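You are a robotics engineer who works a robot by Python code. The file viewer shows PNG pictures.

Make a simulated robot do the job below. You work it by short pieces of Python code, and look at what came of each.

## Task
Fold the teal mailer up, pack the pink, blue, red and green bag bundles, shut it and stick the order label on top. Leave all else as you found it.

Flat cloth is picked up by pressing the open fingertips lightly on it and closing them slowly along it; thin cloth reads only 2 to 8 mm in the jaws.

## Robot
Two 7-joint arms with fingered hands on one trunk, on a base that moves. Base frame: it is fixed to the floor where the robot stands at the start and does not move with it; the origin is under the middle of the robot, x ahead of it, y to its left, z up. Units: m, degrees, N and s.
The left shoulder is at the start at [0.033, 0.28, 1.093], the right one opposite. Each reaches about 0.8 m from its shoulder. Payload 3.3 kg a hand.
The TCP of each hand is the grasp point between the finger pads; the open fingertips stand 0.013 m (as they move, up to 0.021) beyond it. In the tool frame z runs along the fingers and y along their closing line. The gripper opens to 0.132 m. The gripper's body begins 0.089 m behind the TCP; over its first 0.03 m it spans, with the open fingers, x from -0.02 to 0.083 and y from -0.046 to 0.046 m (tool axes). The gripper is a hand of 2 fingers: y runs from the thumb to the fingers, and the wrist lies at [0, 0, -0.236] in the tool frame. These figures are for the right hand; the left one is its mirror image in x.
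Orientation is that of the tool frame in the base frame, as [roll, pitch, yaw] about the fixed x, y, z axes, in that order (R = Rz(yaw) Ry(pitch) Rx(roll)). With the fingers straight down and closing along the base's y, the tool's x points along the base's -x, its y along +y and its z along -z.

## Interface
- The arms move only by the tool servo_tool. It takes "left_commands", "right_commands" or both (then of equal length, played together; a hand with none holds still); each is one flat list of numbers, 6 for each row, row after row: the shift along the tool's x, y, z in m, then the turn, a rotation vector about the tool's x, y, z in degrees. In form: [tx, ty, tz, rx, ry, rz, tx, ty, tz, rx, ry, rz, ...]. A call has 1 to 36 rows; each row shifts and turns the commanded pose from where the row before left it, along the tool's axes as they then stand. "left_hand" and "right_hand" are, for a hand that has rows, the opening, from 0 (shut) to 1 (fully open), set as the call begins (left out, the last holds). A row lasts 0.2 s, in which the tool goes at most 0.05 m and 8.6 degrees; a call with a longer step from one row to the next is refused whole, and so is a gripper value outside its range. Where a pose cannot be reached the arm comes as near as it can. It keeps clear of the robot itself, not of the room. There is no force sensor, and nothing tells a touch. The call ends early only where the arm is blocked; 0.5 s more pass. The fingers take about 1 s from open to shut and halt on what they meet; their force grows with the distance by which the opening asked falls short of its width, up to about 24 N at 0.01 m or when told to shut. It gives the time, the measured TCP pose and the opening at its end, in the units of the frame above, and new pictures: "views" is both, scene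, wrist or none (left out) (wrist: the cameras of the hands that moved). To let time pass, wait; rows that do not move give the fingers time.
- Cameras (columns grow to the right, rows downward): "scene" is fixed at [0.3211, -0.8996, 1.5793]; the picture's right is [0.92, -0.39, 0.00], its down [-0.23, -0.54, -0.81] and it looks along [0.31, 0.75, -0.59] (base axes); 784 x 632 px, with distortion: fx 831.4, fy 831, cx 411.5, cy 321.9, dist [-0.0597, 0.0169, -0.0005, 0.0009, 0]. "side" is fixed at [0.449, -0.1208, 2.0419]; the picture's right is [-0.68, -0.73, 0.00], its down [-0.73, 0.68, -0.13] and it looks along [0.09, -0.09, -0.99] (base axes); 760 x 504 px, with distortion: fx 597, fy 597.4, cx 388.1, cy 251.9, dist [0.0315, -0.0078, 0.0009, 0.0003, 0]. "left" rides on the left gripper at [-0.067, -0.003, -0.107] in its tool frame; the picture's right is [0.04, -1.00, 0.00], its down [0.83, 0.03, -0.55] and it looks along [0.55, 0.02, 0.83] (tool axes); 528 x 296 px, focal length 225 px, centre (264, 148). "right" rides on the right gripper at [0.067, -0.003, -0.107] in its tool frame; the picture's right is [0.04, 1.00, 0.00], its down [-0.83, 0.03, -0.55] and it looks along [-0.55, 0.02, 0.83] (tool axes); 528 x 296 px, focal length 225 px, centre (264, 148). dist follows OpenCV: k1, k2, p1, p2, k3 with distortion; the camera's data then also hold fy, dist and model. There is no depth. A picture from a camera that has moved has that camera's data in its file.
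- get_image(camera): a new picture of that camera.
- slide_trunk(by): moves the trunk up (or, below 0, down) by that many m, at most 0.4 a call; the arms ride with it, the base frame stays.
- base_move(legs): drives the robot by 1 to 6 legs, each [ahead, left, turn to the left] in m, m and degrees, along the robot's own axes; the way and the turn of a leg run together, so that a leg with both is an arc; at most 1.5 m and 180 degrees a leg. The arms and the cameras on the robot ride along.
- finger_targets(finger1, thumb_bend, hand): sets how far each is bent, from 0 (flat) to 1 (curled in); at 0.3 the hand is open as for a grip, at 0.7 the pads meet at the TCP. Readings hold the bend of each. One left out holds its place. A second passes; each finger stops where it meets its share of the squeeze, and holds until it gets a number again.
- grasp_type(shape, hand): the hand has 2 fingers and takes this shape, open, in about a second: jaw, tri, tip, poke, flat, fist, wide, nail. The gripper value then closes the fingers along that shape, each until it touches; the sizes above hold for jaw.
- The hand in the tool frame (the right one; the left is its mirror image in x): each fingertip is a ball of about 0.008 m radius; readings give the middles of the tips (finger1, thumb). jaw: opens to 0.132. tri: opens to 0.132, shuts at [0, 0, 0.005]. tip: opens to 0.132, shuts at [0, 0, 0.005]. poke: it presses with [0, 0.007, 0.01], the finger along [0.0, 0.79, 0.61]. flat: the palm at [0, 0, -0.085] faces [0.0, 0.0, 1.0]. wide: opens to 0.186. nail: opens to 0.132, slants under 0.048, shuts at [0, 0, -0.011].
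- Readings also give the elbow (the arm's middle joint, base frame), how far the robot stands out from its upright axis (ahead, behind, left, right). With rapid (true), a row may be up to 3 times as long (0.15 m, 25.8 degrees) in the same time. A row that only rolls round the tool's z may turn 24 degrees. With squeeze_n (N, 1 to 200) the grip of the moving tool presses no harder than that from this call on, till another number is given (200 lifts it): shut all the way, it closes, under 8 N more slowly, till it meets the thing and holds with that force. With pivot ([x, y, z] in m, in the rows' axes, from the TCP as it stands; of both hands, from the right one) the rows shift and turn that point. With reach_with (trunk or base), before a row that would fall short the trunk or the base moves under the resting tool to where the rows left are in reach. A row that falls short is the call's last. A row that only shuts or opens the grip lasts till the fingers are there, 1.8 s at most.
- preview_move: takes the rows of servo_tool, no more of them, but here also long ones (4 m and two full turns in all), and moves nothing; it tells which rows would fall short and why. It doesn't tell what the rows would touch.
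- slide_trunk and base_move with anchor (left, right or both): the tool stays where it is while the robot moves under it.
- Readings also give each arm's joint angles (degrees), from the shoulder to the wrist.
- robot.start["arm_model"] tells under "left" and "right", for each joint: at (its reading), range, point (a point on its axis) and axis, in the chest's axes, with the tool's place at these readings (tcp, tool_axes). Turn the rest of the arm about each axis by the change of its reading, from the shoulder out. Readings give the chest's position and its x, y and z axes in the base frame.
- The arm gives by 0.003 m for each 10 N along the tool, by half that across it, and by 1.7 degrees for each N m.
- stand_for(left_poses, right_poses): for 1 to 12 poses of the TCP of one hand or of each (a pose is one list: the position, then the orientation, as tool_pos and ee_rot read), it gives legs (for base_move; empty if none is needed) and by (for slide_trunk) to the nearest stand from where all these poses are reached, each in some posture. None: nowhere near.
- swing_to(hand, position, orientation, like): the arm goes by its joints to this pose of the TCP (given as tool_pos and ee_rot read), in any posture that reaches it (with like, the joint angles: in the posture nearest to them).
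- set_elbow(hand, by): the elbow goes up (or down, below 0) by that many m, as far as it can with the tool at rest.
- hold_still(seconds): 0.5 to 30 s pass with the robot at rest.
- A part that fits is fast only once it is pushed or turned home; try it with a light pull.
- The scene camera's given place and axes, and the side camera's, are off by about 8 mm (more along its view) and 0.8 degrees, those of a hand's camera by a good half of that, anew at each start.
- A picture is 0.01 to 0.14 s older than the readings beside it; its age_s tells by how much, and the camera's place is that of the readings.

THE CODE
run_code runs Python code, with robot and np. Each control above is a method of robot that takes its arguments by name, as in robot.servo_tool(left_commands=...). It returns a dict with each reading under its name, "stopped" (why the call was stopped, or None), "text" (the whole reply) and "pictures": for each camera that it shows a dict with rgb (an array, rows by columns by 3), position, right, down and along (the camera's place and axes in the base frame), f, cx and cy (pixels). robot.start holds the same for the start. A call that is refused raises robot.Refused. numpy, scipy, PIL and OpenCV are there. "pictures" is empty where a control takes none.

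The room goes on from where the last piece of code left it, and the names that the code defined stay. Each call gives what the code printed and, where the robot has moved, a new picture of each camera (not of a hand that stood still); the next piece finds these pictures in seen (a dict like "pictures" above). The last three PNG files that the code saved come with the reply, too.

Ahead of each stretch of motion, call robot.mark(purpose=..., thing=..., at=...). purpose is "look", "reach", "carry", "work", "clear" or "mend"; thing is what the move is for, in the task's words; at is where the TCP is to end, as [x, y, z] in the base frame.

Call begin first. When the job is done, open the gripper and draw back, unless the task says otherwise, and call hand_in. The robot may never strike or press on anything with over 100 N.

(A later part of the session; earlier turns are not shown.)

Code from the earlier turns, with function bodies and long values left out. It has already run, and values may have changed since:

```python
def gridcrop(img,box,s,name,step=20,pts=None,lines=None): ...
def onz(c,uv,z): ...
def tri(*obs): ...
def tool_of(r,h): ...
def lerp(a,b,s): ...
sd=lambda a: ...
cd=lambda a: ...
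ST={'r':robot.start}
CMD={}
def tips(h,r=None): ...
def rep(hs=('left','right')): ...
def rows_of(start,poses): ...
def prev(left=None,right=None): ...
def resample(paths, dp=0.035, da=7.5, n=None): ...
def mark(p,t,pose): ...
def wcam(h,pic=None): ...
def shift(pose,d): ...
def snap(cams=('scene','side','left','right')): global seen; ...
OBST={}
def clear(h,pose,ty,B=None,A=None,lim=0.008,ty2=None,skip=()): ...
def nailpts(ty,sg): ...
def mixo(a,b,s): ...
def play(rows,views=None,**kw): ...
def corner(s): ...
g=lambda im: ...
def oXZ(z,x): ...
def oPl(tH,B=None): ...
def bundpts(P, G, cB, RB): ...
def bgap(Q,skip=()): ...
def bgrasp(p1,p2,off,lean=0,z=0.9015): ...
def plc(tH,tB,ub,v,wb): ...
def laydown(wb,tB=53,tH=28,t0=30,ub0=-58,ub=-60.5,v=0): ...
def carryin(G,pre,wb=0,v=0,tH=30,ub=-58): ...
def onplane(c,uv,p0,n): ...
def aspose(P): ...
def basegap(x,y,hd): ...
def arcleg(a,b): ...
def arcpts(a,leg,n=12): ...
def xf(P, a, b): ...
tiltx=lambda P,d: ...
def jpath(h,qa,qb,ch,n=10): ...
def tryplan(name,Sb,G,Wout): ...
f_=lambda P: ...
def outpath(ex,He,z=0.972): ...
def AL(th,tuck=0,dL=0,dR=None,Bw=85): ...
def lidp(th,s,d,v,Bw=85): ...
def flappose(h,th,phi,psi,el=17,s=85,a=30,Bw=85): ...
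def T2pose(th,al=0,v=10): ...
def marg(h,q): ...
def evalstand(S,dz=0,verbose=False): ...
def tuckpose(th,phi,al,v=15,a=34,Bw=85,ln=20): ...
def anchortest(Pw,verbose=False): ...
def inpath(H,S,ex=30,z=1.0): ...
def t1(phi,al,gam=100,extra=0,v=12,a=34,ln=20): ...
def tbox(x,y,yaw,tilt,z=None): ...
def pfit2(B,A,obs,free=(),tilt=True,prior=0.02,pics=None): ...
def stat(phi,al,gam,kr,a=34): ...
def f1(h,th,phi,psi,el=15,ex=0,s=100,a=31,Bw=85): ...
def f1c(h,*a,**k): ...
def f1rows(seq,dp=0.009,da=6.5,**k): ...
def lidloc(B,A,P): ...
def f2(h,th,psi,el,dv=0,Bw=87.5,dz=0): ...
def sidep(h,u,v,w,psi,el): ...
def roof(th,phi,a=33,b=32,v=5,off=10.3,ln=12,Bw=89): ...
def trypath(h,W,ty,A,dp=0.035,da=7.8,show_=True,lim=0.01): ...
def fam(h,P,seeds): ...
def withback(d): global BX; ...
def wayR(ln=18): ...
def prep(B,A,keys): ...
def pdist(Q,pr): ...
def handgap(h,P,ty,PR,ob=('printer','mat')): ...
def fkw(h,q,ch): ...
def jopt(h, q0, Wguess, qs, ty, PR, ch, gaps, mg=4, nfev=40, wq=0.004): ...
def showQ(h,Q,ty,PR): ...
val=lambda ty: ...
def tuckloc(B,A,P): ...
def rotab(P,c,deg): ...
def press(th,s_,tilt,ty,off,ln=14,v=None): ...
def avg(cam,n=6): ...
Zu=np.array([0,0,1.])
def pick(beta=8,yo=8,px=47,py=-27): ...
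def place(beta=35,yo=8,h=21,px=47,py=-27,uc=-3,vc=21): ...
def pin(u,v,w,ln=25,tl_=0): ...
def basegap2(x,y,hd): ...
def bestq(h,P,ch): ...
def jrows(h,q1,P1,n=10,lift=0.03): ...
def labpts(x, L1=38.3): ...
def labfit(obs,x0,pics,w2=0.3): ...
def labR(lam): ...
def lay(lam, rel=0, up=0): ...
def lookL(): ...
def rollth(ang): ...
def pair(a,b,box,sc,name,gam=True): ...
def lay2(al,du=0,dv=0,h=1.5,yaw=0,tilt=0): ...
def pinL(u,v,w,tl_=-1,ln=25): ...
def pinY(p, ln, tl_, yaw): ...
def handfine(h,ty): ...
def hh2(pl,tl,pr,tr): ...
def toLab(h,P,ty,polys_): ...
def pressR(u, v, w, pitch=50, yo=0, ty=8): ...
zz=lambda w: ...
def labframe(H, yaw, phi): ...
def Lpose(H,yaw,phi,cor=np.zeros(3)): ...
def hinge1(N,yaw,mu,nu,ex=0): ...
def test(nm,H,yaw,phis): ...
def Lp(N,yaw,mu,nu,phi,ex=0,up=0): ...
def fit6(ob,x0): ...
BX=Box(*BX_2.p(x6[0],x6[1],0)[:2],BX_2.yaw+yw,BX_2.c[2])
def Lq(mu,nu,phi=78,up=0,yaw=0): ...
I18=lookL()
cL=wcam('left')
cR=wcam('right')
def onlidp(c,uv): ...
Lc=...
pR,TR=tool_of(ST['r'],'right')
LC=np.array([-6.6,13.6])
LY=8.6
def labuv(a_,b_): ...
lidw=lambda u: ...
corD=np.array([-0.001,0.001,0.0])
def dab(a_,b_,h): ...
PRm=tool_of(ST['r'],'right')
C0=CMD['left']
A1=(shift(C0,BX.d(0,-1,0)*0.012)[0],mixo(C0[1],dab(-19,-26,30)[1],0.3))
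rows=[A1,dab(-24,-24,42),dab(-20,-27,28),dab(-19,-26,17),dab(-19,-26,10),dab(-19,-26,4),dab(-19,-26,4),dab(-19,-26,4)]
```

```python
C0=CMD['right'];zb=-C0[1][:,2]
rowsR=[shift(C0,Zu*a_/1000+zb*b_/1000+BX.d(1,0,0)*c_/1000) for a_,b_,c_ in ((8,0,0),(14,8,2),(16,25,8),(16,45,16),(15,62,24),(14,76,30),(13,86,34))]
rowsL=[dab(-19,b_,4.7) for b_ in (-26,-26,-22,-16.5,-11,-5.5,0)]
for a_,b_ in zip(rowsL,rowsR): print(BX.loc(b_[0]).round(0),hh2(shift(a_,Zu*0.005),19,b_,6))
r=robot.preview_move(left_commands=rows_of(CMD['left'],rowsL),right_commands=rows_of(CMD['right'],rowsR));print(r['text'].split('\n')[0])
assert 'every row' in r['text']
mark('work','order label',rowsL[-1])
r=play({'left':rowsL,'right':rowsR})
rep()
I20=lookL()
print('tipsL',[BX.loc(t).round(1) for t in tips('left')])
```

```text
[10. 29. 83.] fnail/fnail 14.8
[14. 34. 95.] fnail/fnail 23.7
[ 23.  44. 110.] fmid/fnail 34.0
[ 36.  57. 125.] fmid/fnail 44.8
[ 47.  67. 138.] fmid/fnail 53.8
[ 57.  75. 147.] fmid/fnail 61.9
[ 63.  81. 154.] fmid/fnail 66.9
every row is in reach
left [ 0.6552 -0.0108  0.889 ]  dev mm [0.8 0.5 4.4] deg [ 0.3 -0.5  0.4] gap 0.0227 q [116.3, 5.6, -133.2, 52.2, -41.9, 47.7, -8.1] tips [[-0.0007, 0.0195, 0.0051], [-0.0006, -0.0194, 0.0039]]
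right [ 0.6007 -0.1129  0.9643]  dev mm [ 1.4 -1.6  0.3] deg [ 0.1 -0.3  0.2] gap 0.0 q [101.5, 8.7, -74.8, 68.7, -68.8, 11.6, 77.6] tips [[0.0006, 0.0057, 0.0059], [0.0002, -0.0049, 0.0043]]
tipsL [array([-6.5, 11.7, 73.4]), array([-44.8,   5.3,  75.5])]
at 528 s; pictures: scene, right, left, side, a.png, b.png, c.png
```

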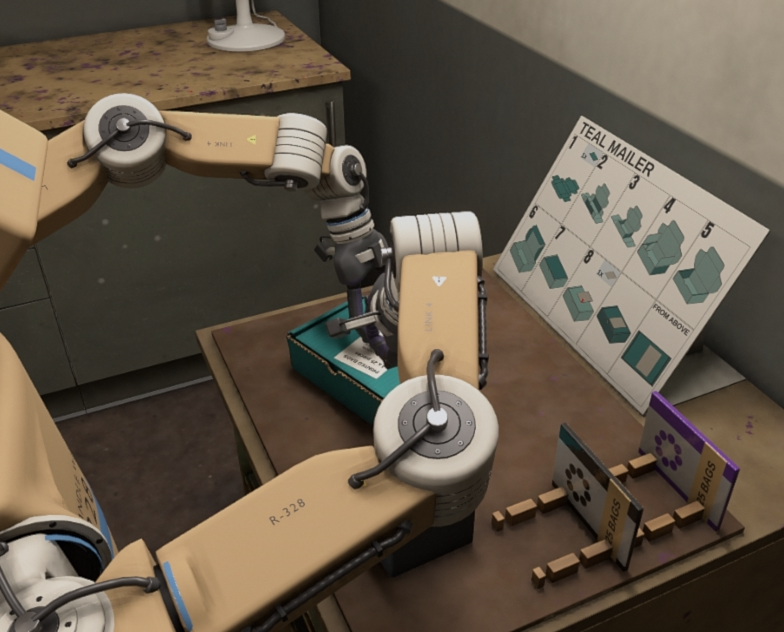

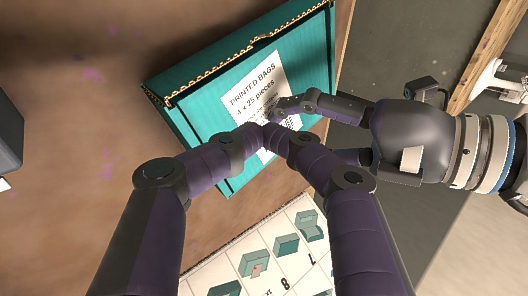

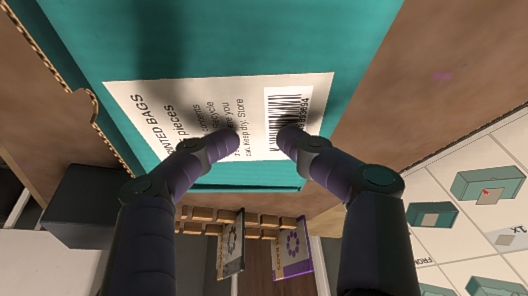

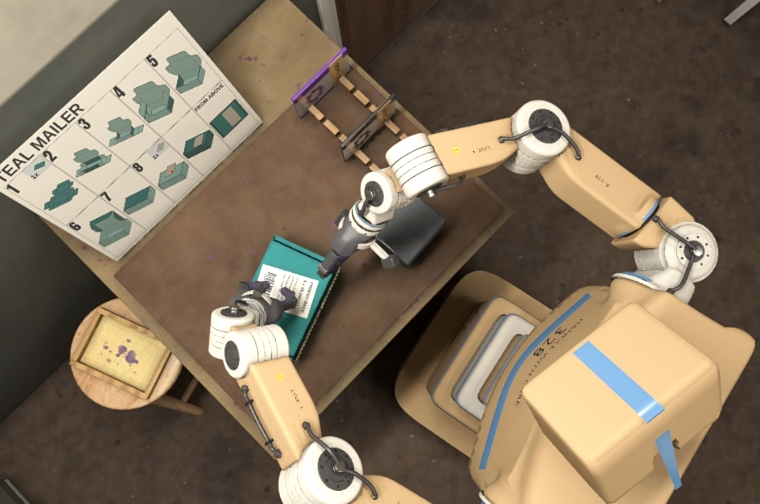

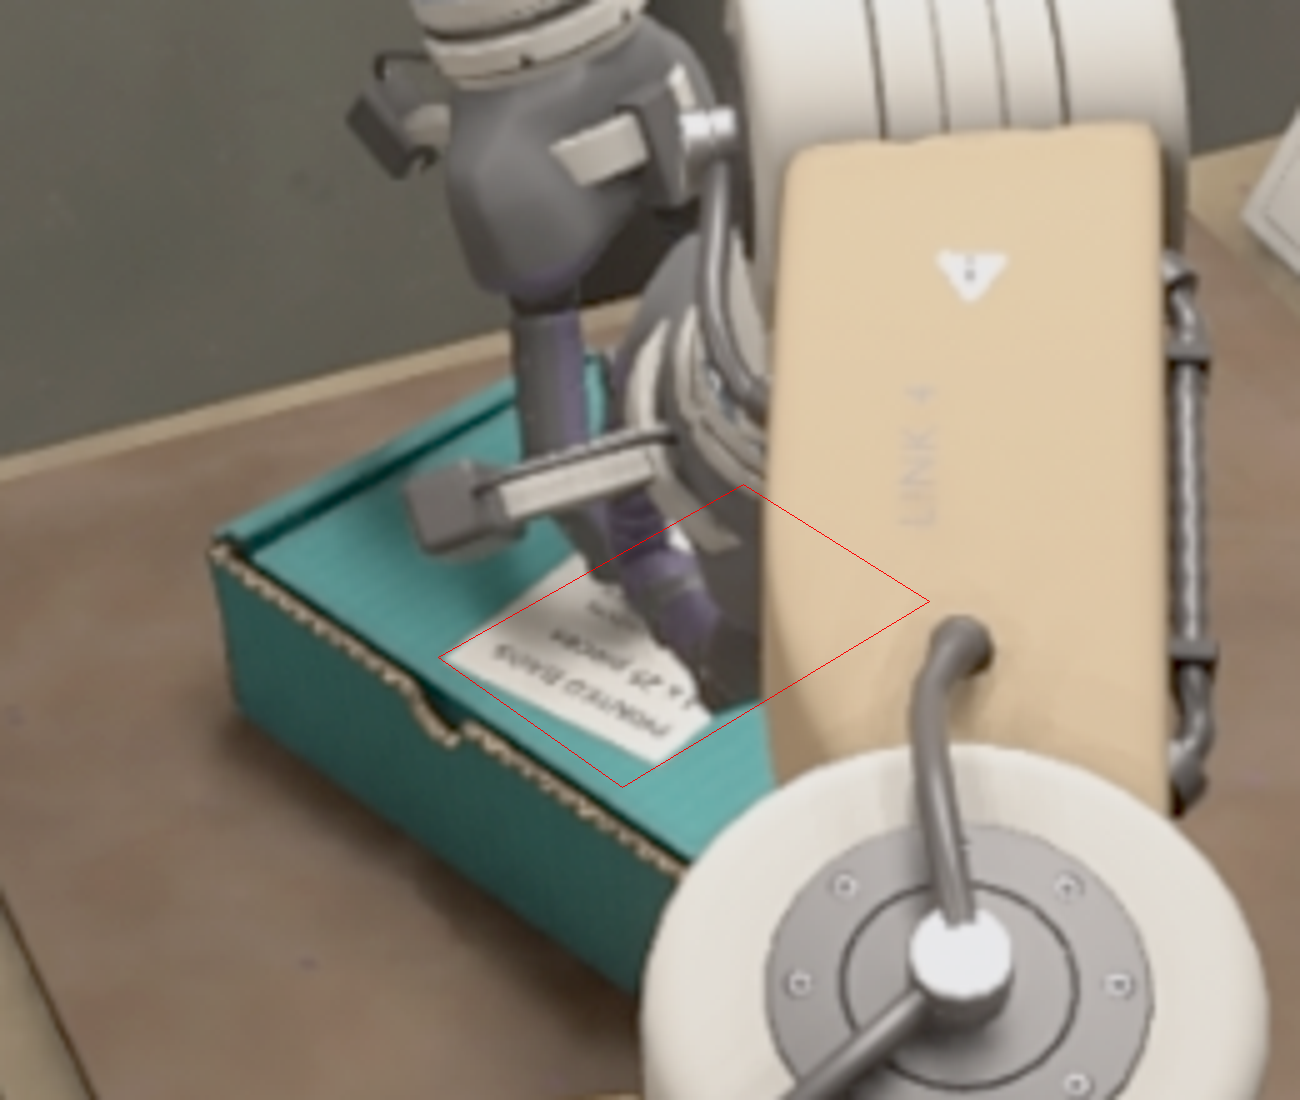

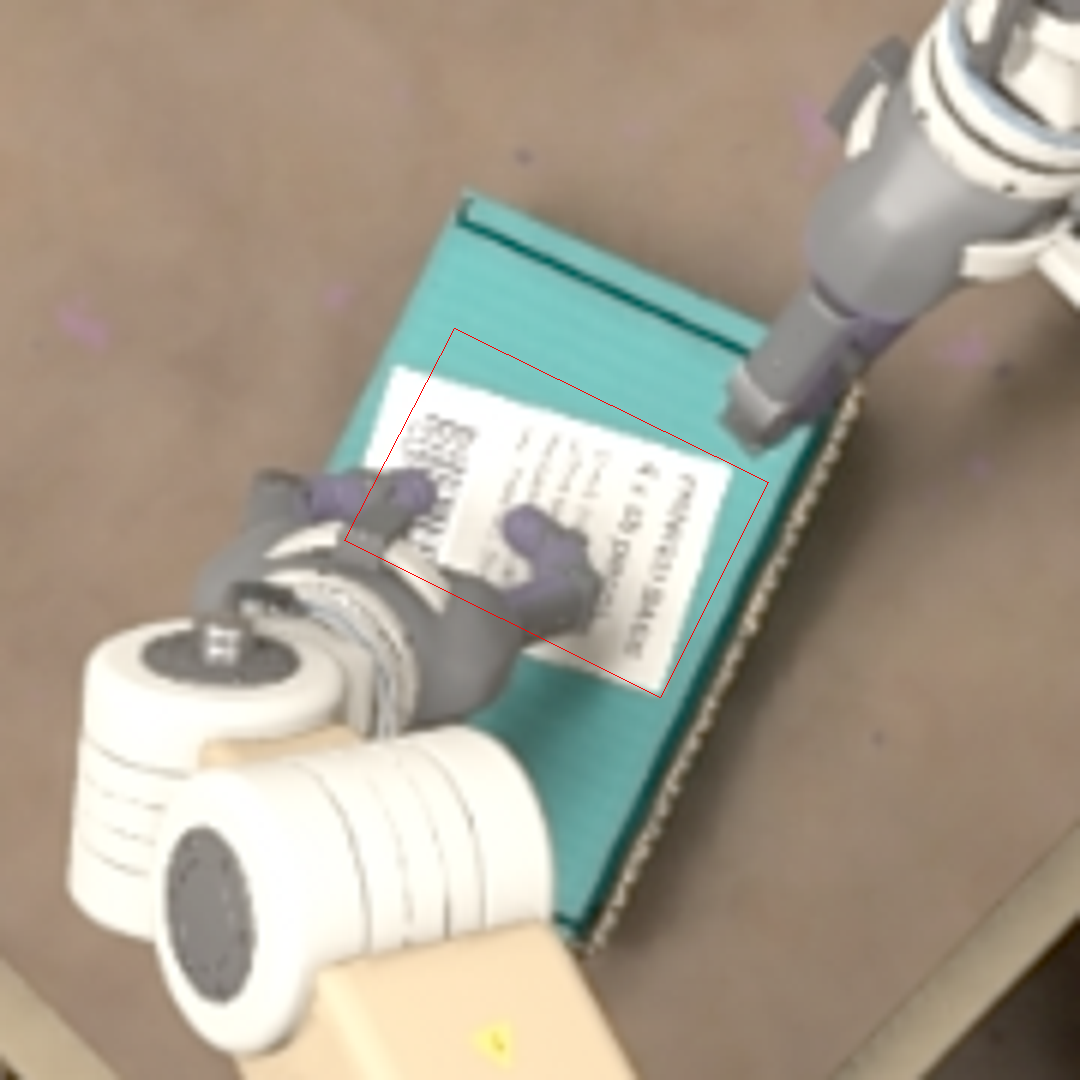

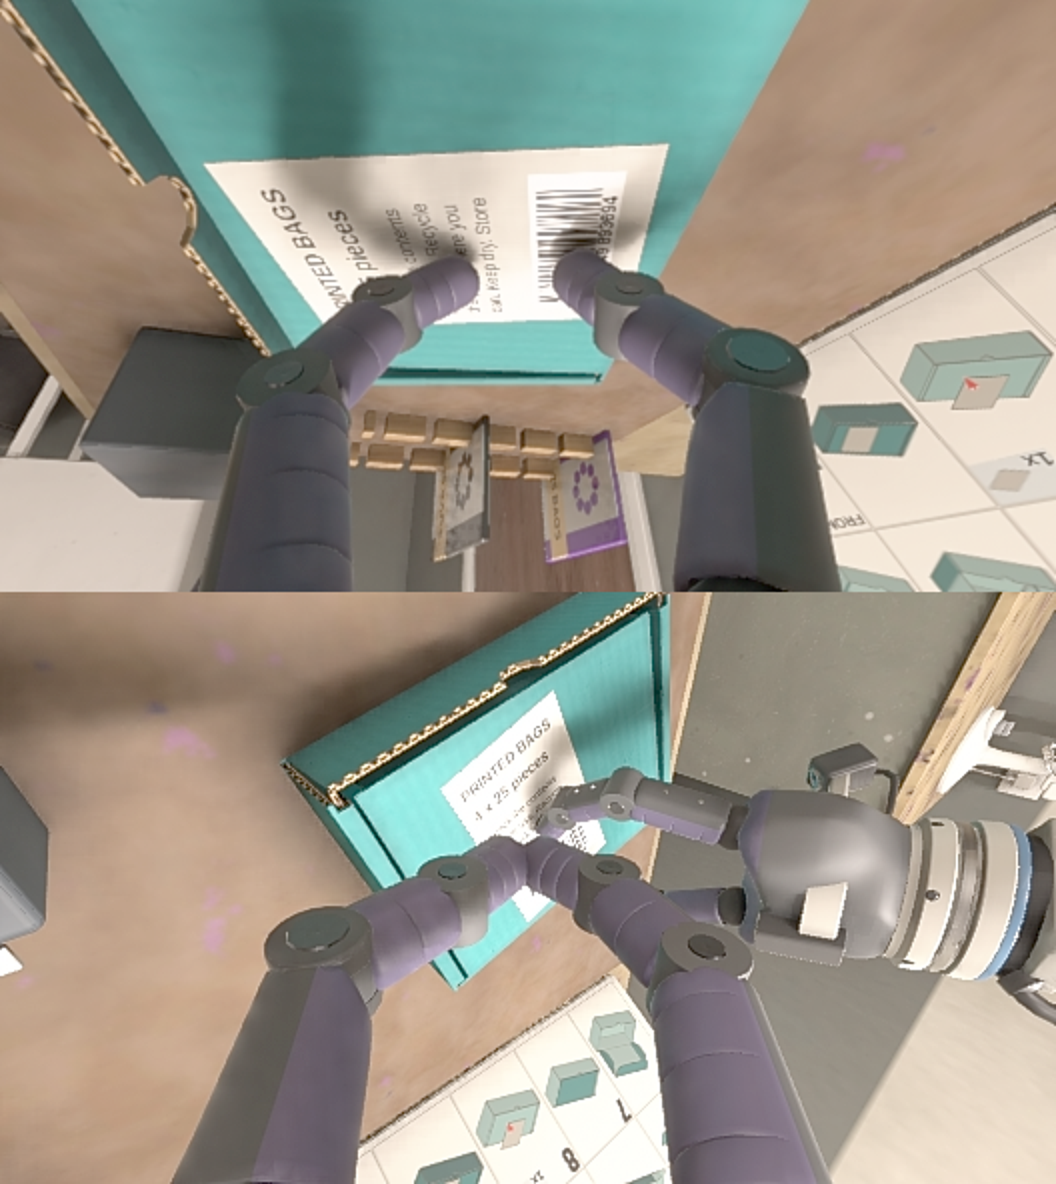

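```python
imgs=lookL()
rep()
print(LY,corD)
for a,b in [(-19,0),(-19,26),(19,26),(19,-26)]:
    p=dab(a,b,4.7); print(a,b,labuv(a,b),p[0])
```

```text
left [ 0.6552 -0.0108  0.889 ]  dev mm [0.8 0.5 4.4] deg [ 0.3 -0.5  0.4] gap 0.0227 q [116.3, 5.6, -133.2, 52.2, -41.9, 47.7, -8.1] tips [[-0.0007, 0.0195, 0.0051], [-0.0006, -0.0194, 0.0039]]
right [ 0.6007 -0.1129  0.9643]  dev mm [ 1.4 -1.6  0.3] deg [ 0.1 -0.3  0.2] gap 0.0 q [101.5, 8.7, -74.8, 68.7, -68.8, 11.6, 77.6] tips [[0.0006, 0.0057, 0.0059], [0.0002, -0.0049, 0.0043]]
8.6 [-0.001  0.001  0.   ]
-19 0 [-25.3864  10.7588] [ 0.6544 -0.0113  0.8846]
-19 26 [-29.2743  36.4665] [ 0.6672 -0.0339  0.8847]
19 26 [ 8.2985 42.1488] [ 0.6342 -0.0527  0.8839]
19 -26 [16.0743 -9.2665] [ 0.6085 -0.0075  0.8837]
at 528 s; pictures: a.png, b.png, c.png
```

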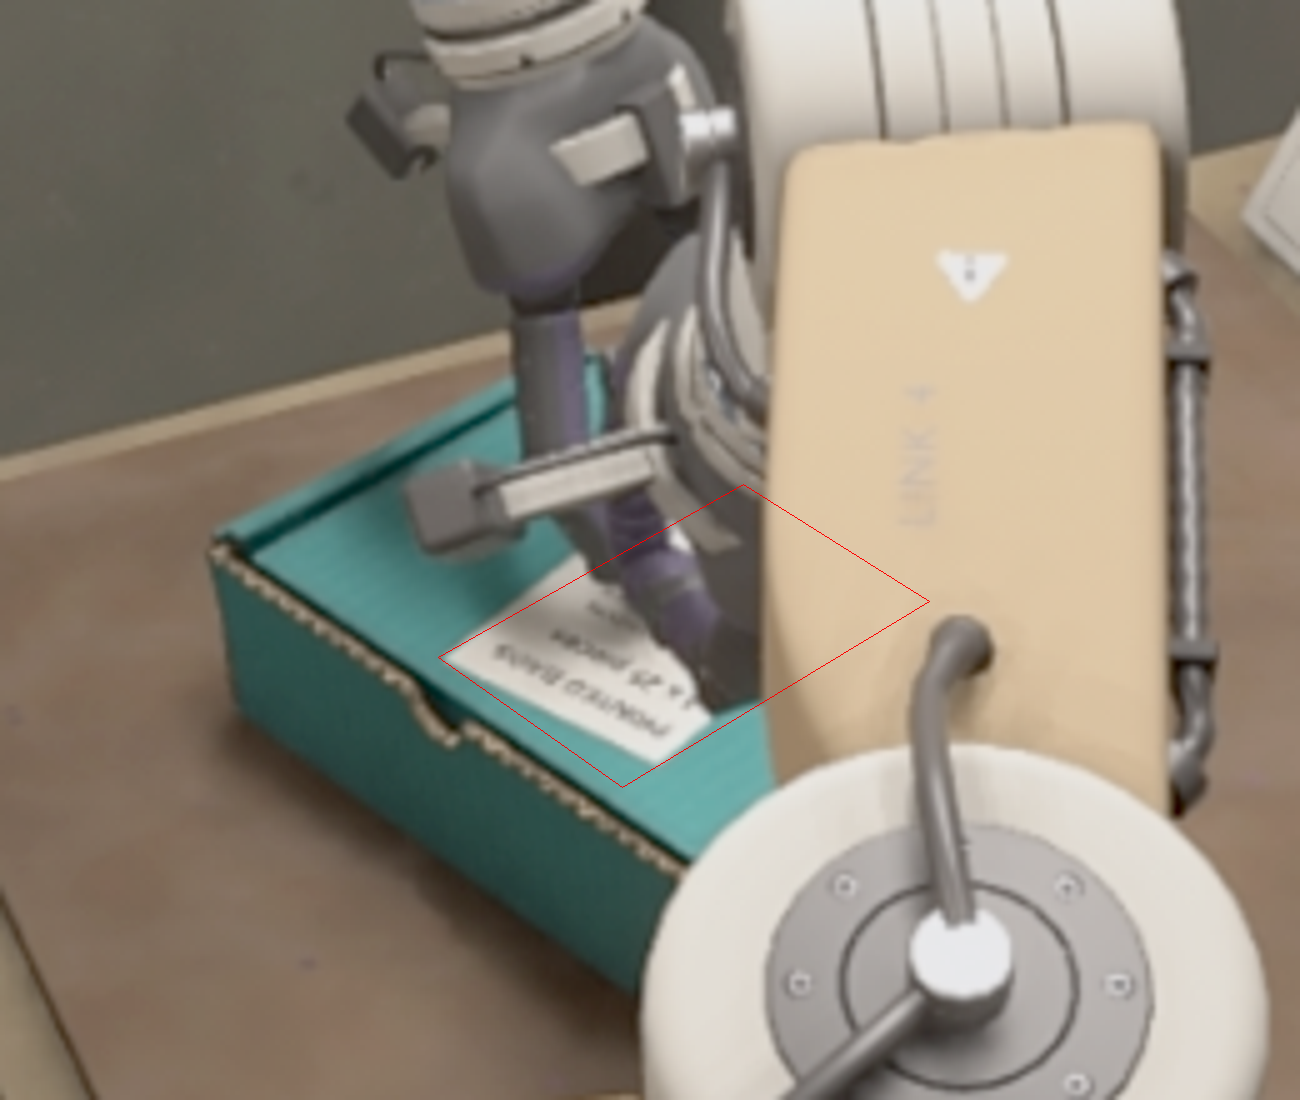

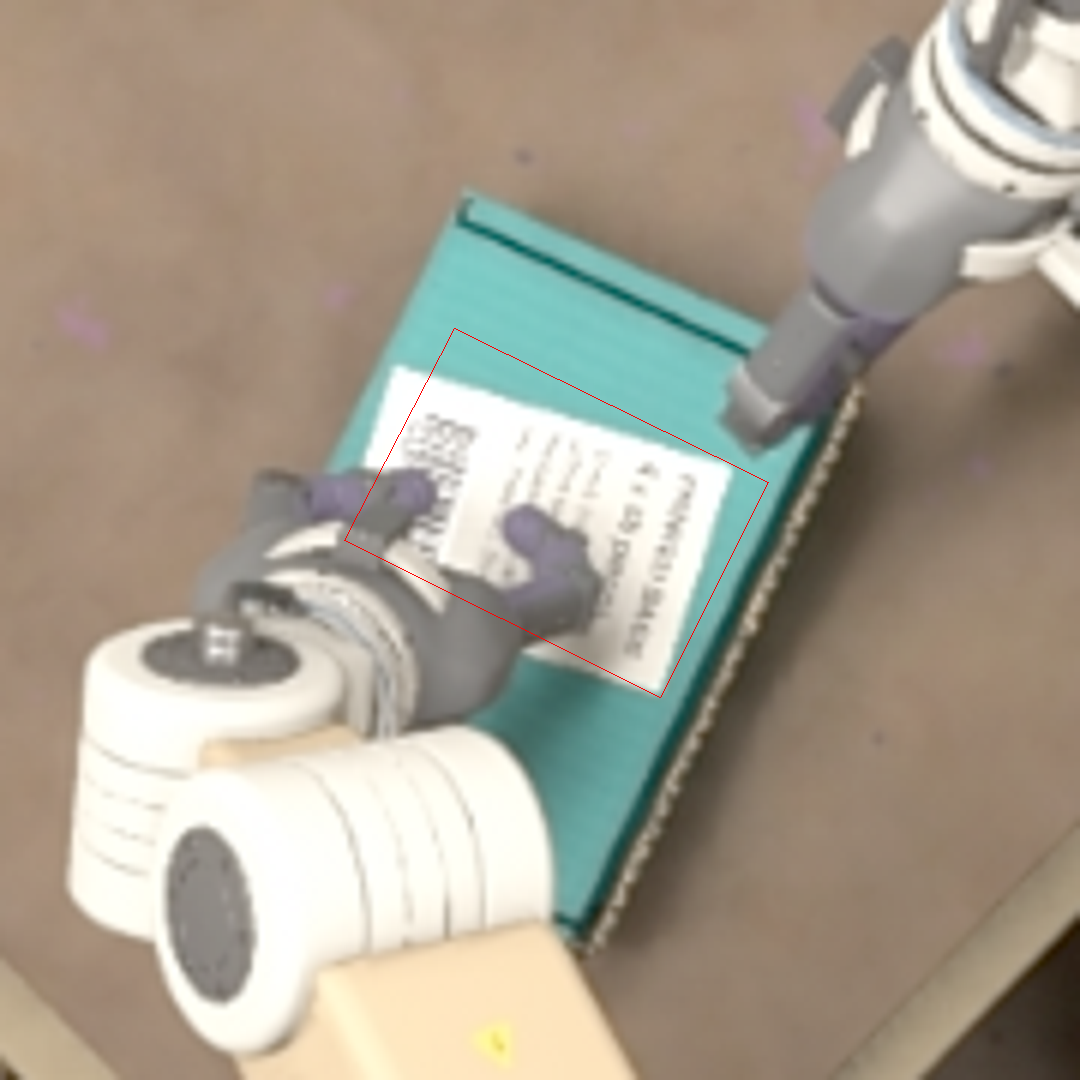

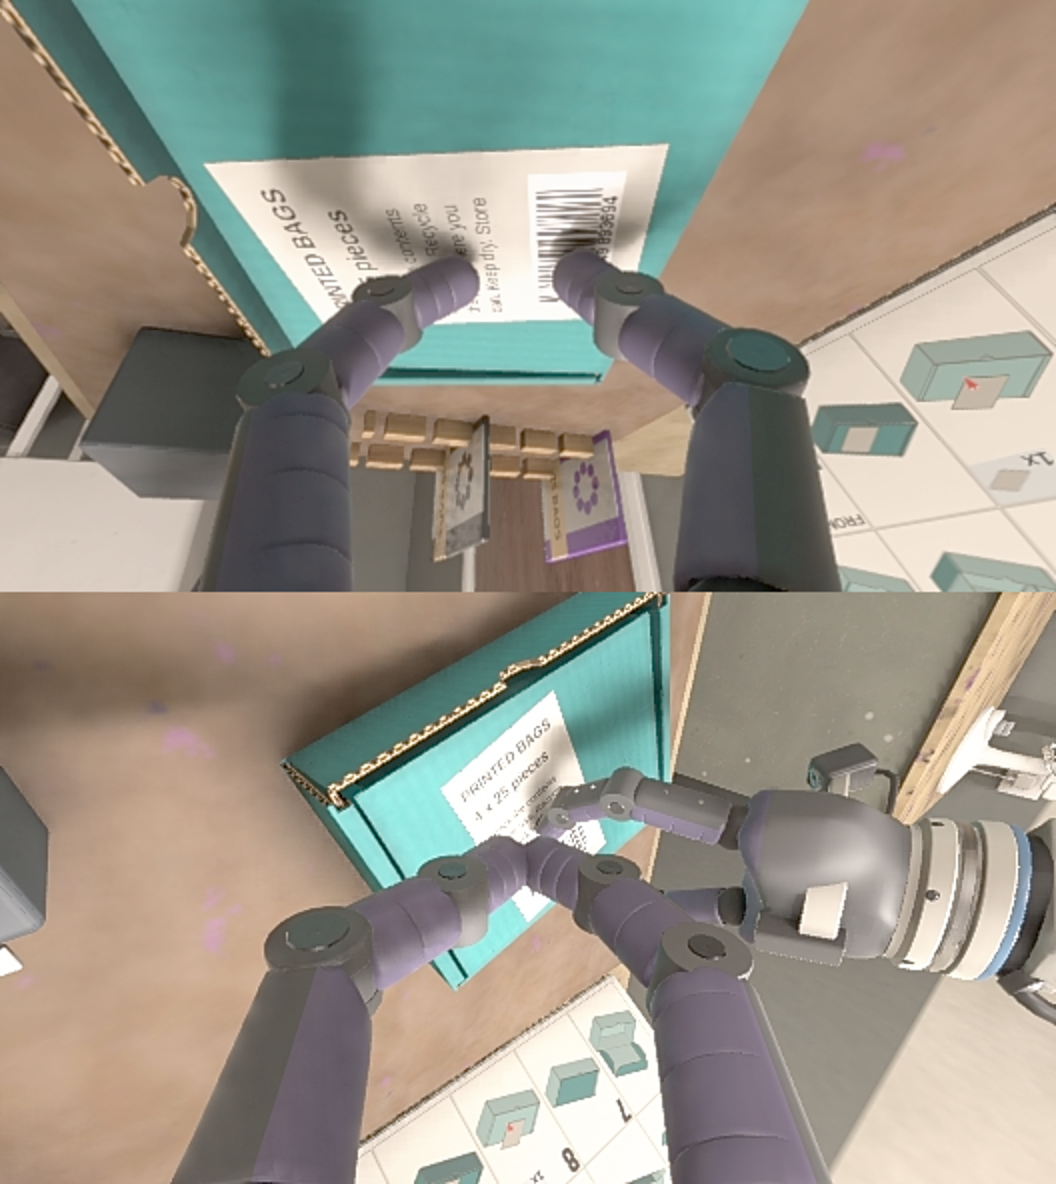

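```python
PR_end=(np.array([0.53,-0.22,1.03]),CMD['right'][1])
Lr=[dab(-19,b,4.7) for b in np.linspace(0,26,6)[1:]]
Rr=[lerp(CMD['right'],PR_end,s) for s in [0.14,0.38,0.64,0.86,1.0]]
L2=[dab(a,26,4.7) for a in np.linspace(-19,19,7)[1:]]
L3=[dab(19,b,4.7) for b in np.linspace(26,-26,10)[1:]]
r=prev(left=Lr+L2+L3,right=Rr+[Rr[-1]]*(len(L2)+len(L3)))
for i,(pl,pr) in enumerate(zip(Lr,Rr)):
    print(i,hh2(pl,0.019,pr,min(0.074,0.008+0.066*(i+1)/5)),clear('right',pr,0.074,lim=0.04))
print(hh2(L2[-1],0.019,Rr[-1],0.074))
print({k:v[0] for k,v in OBST.items()})
```

```text
every row is in reach
left fingertips at the last pose, as now bent (base frame): [[0.595, -0.02, 0.88], [0.627, -0.001, 0.882]]
right fingertips at the last pose, as now bent (base frame): [[0.53, -0.213, 1.029], [0.53, -0.223, 1.023]]
0 palm/fnail 78.7 []
1 palm/fnail 95.8 []
2 palm/fnail 121.0 []
3 palm/fnail 143.2 []
4 wrist/fnail 151.4 []
wrist/fnail 121.8
{'table': array([ 0.781 , -0.1125,  0.4   ]), 'mat': array([ 0.691, -0.124,  0.804]), 'printer': array([ 0.5747, -0.283 ,  0.8447]), 'purple': array([ 0.9081, -0.3592,  0.861 ]), 'black': array([ 0.7732, -0.3655,  0.861 ]), 'bar': array([ 0.6339, -0.2767,  0.8807]), 'rail1': array([ 0.8  , -0.322,  0.818]), 'rail2': array([ 0.8  , -0.405,  0.818])}
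at 528 s; pictures: scene, side
```

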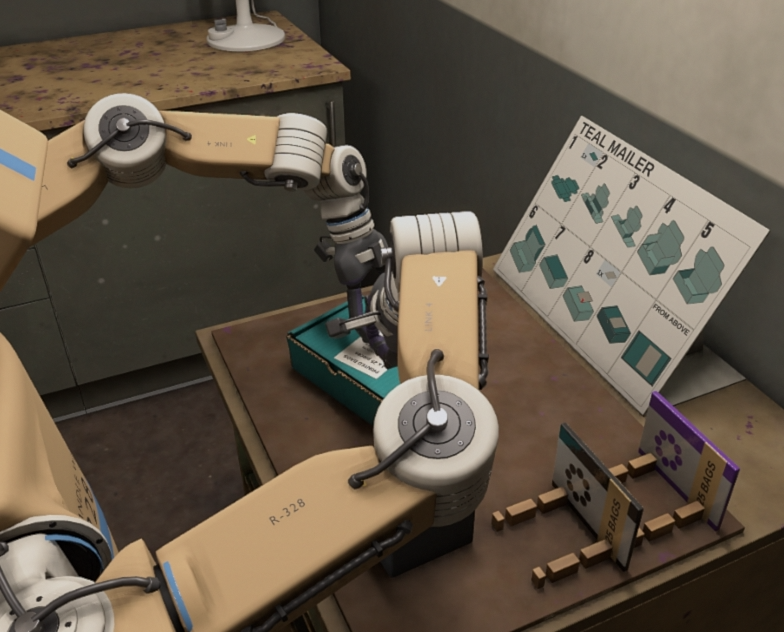

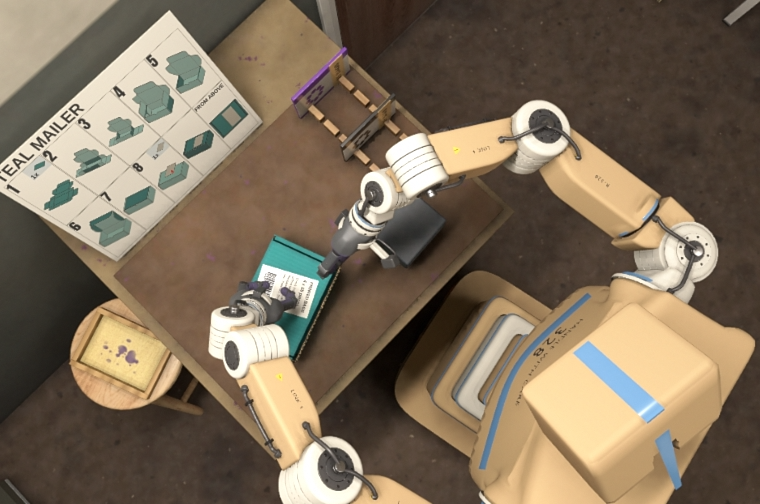

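```python
mark('work','order label',L2[-1])
Rr2=resample({'right':[CMD['right'],PR_end]},n=7)['right']
Lall=Lr+L2
Rall=Rr2+[Rr2[-1]]*(len(Lall)-len(Rr2))
r=play({'left':Lall,'right':Rall},right_hand=1.0)
rep()
imgs=lookL()
```

```text
left [ 0.6373 -0.057   0.8877]  dev mm [ 3.1 -4.3  3.8] deg [ 0.2 -0.7  0.2] gap 0.023 q [117.7, 6.7, -126.2, 63.1, -44.3, 38.5, -2.9] tips [[0.0004, 0.0182, 0.0049], [-0.0006, -0.0194, 0.0039]]
right [ 0.53   -0.2204  1.0308]  dev mm [ 0.  -0.4  0.8] deg [ 0.1 -0.2  0.4] gap 0.1316 q [110.9, 31.7, -71.8, 106.3, -69.7, 19.2, 100.3] tips [[-0.0002, 0.0746, 0.0057], [-0.0001, -0.0753, 0.0056]]
at 532 s; pictures: scene, right, left, side, a.png, b.png, c.png
```

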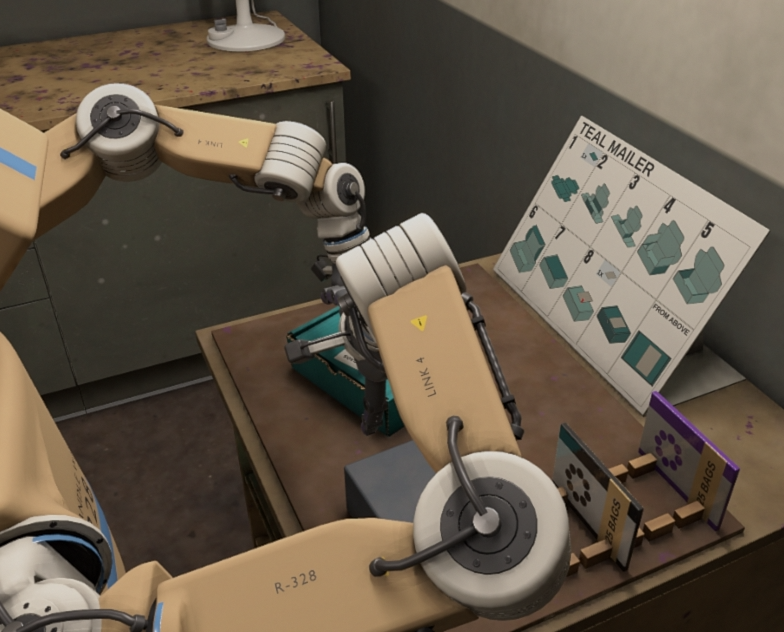

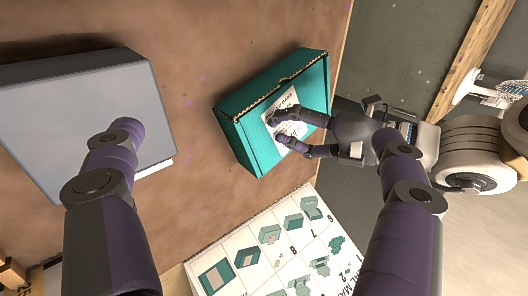

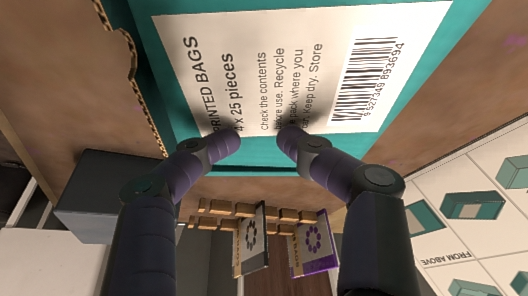

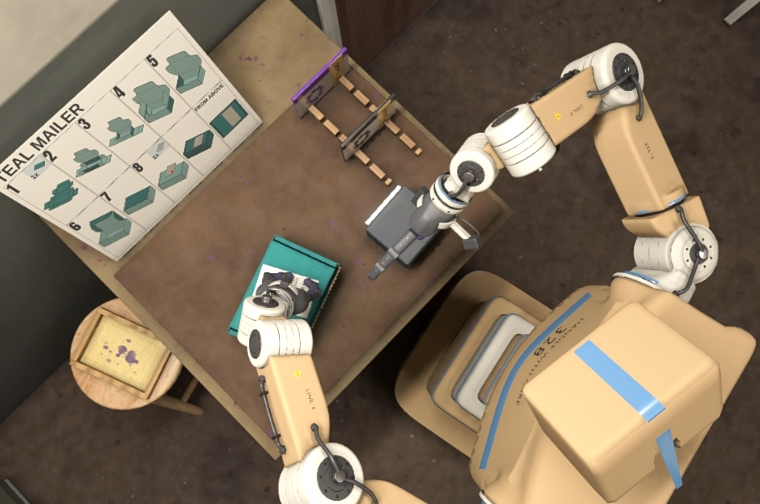

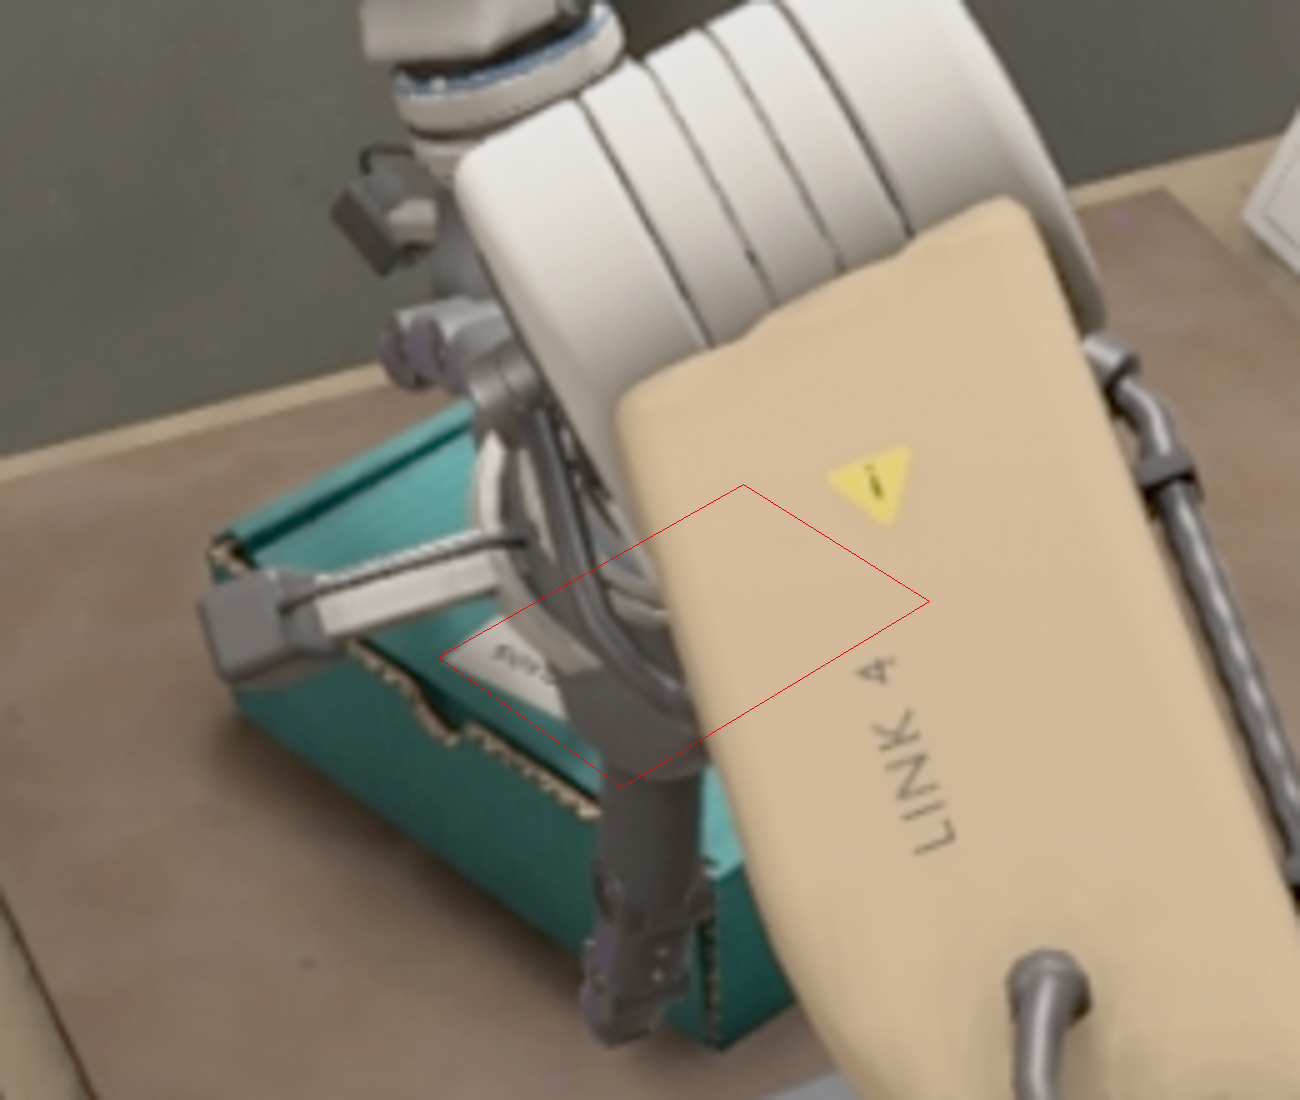

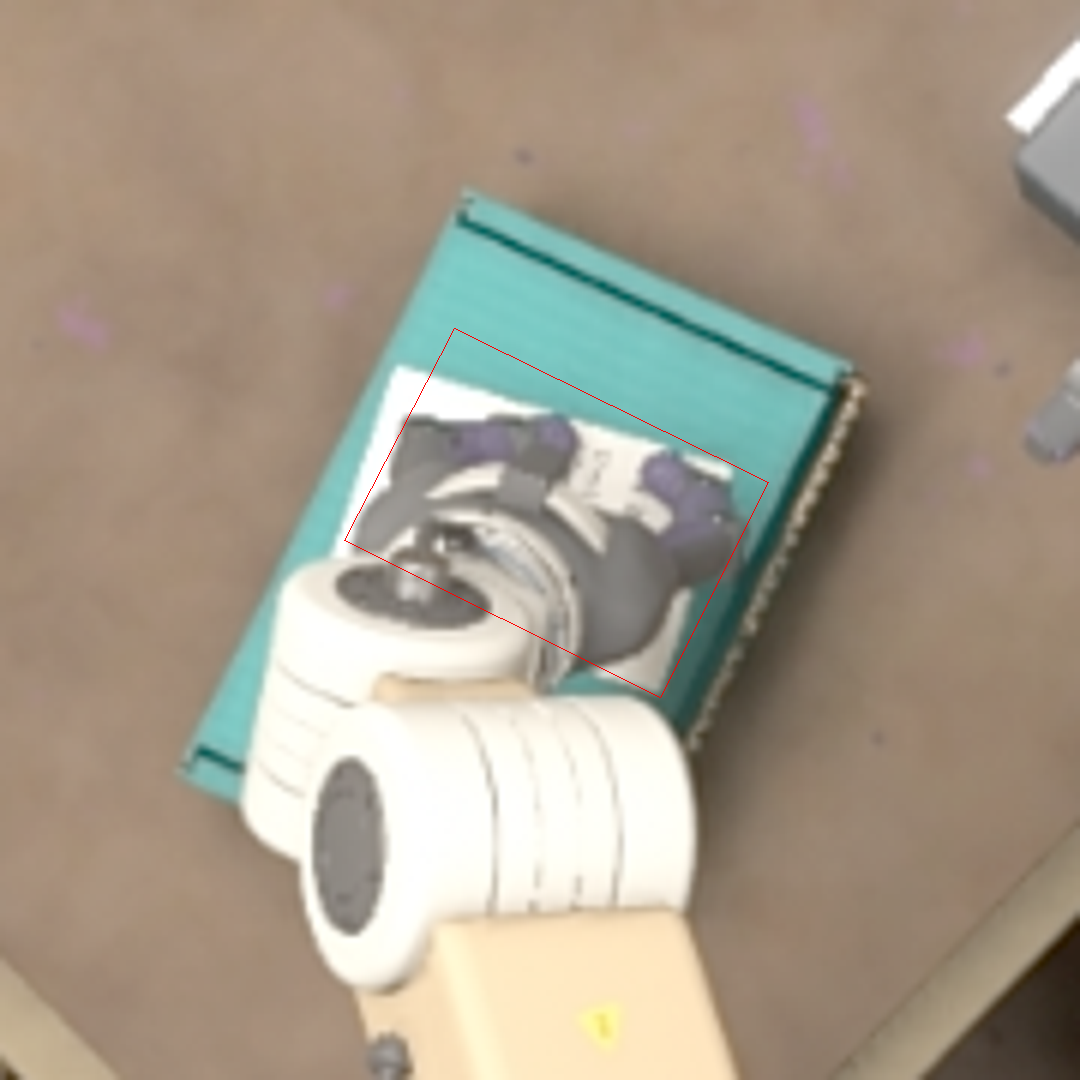

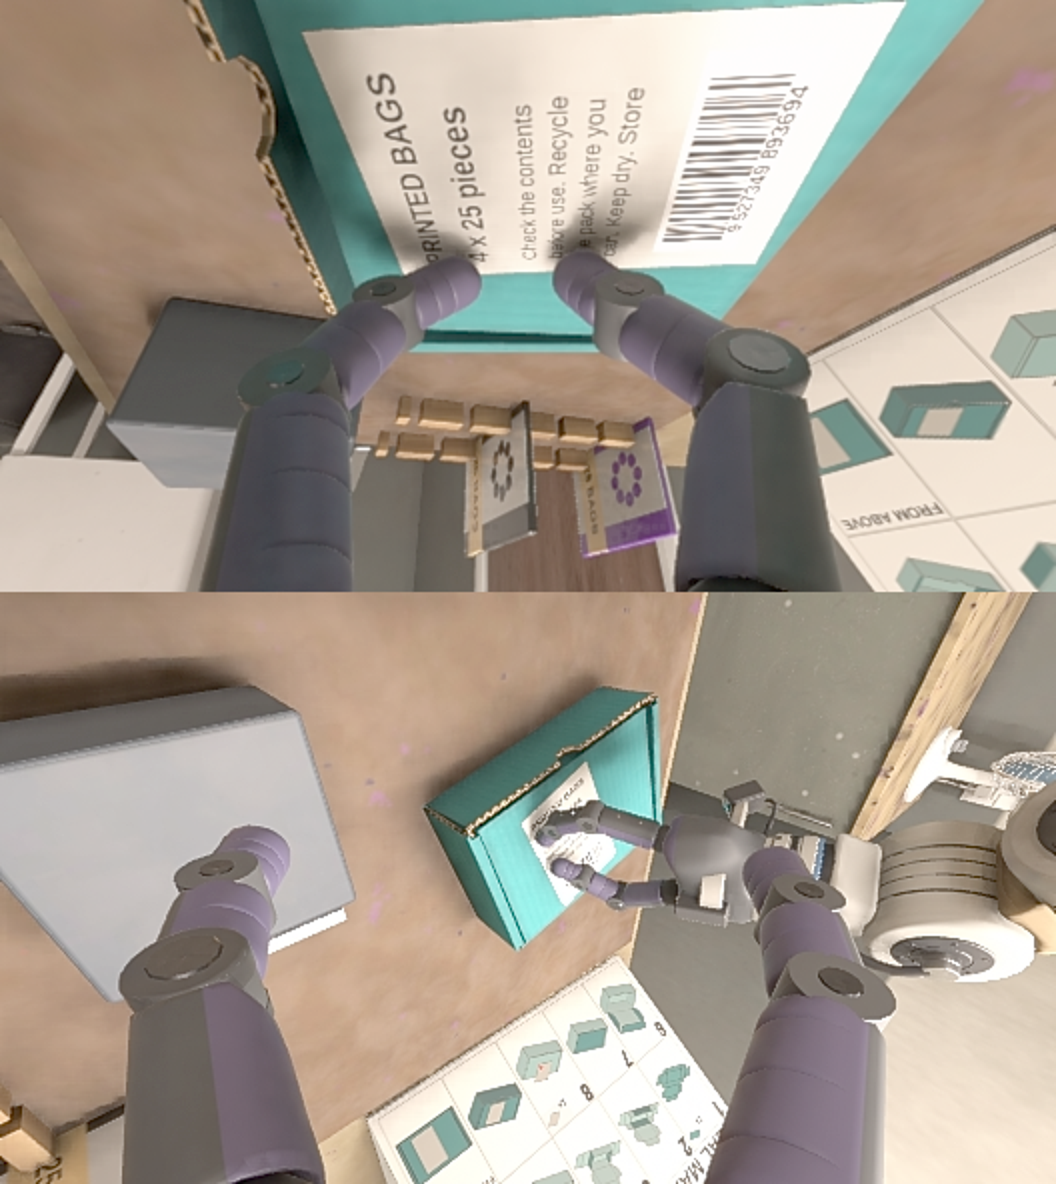

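```python
L3=[dab(19,b,4.9) for b in np.linspace(26,-30,11)[1:]]
r=robot.preview_move(left_commands=rows_of(CMD['left'],L3)); print(r['text'].split('\n')[0])
if 'every row' in r['text']:
    mark('work','order label',L3[-1])
    r=play({'left':L3})
    rep()
    print([BX.loc(t).round(1) for t in tips('left')])
    imgs=lookL()
```

```text
every row is in reach
left [ 0.6096 -0.0082  0.8875]  dev mm [ 3.1 -4.2  3.6] deg [ 0.1 -0.8 -0.2] gap 0.0238 q [120.2, 17.1, -126.0, 73.9, -44.9, 35.1, -5.9] tips [[0.0003, 0.0187, 0.0045], [0.0002, -0.0208, 0.0052]]
right [ 0.5301 -0.2199  1.0306]  dev mm [0.1 0.1 0.6] deg [ 0.1 -0.2  0.4] gap 0.1316 q [110.9, 31.6, -71.9, 106.1, -69.6, 19.2, 100.3] tips [[-0.0002, 0.0746, 0.0057], [-0.0001, -0.0753, 0.0056]]
[array([34.3, -6.6, 72.9]), array([ -4.8, -12.2,  73.1])]
at 534 s; pictures: scene, left, side, a.png, b.png, c.png
```

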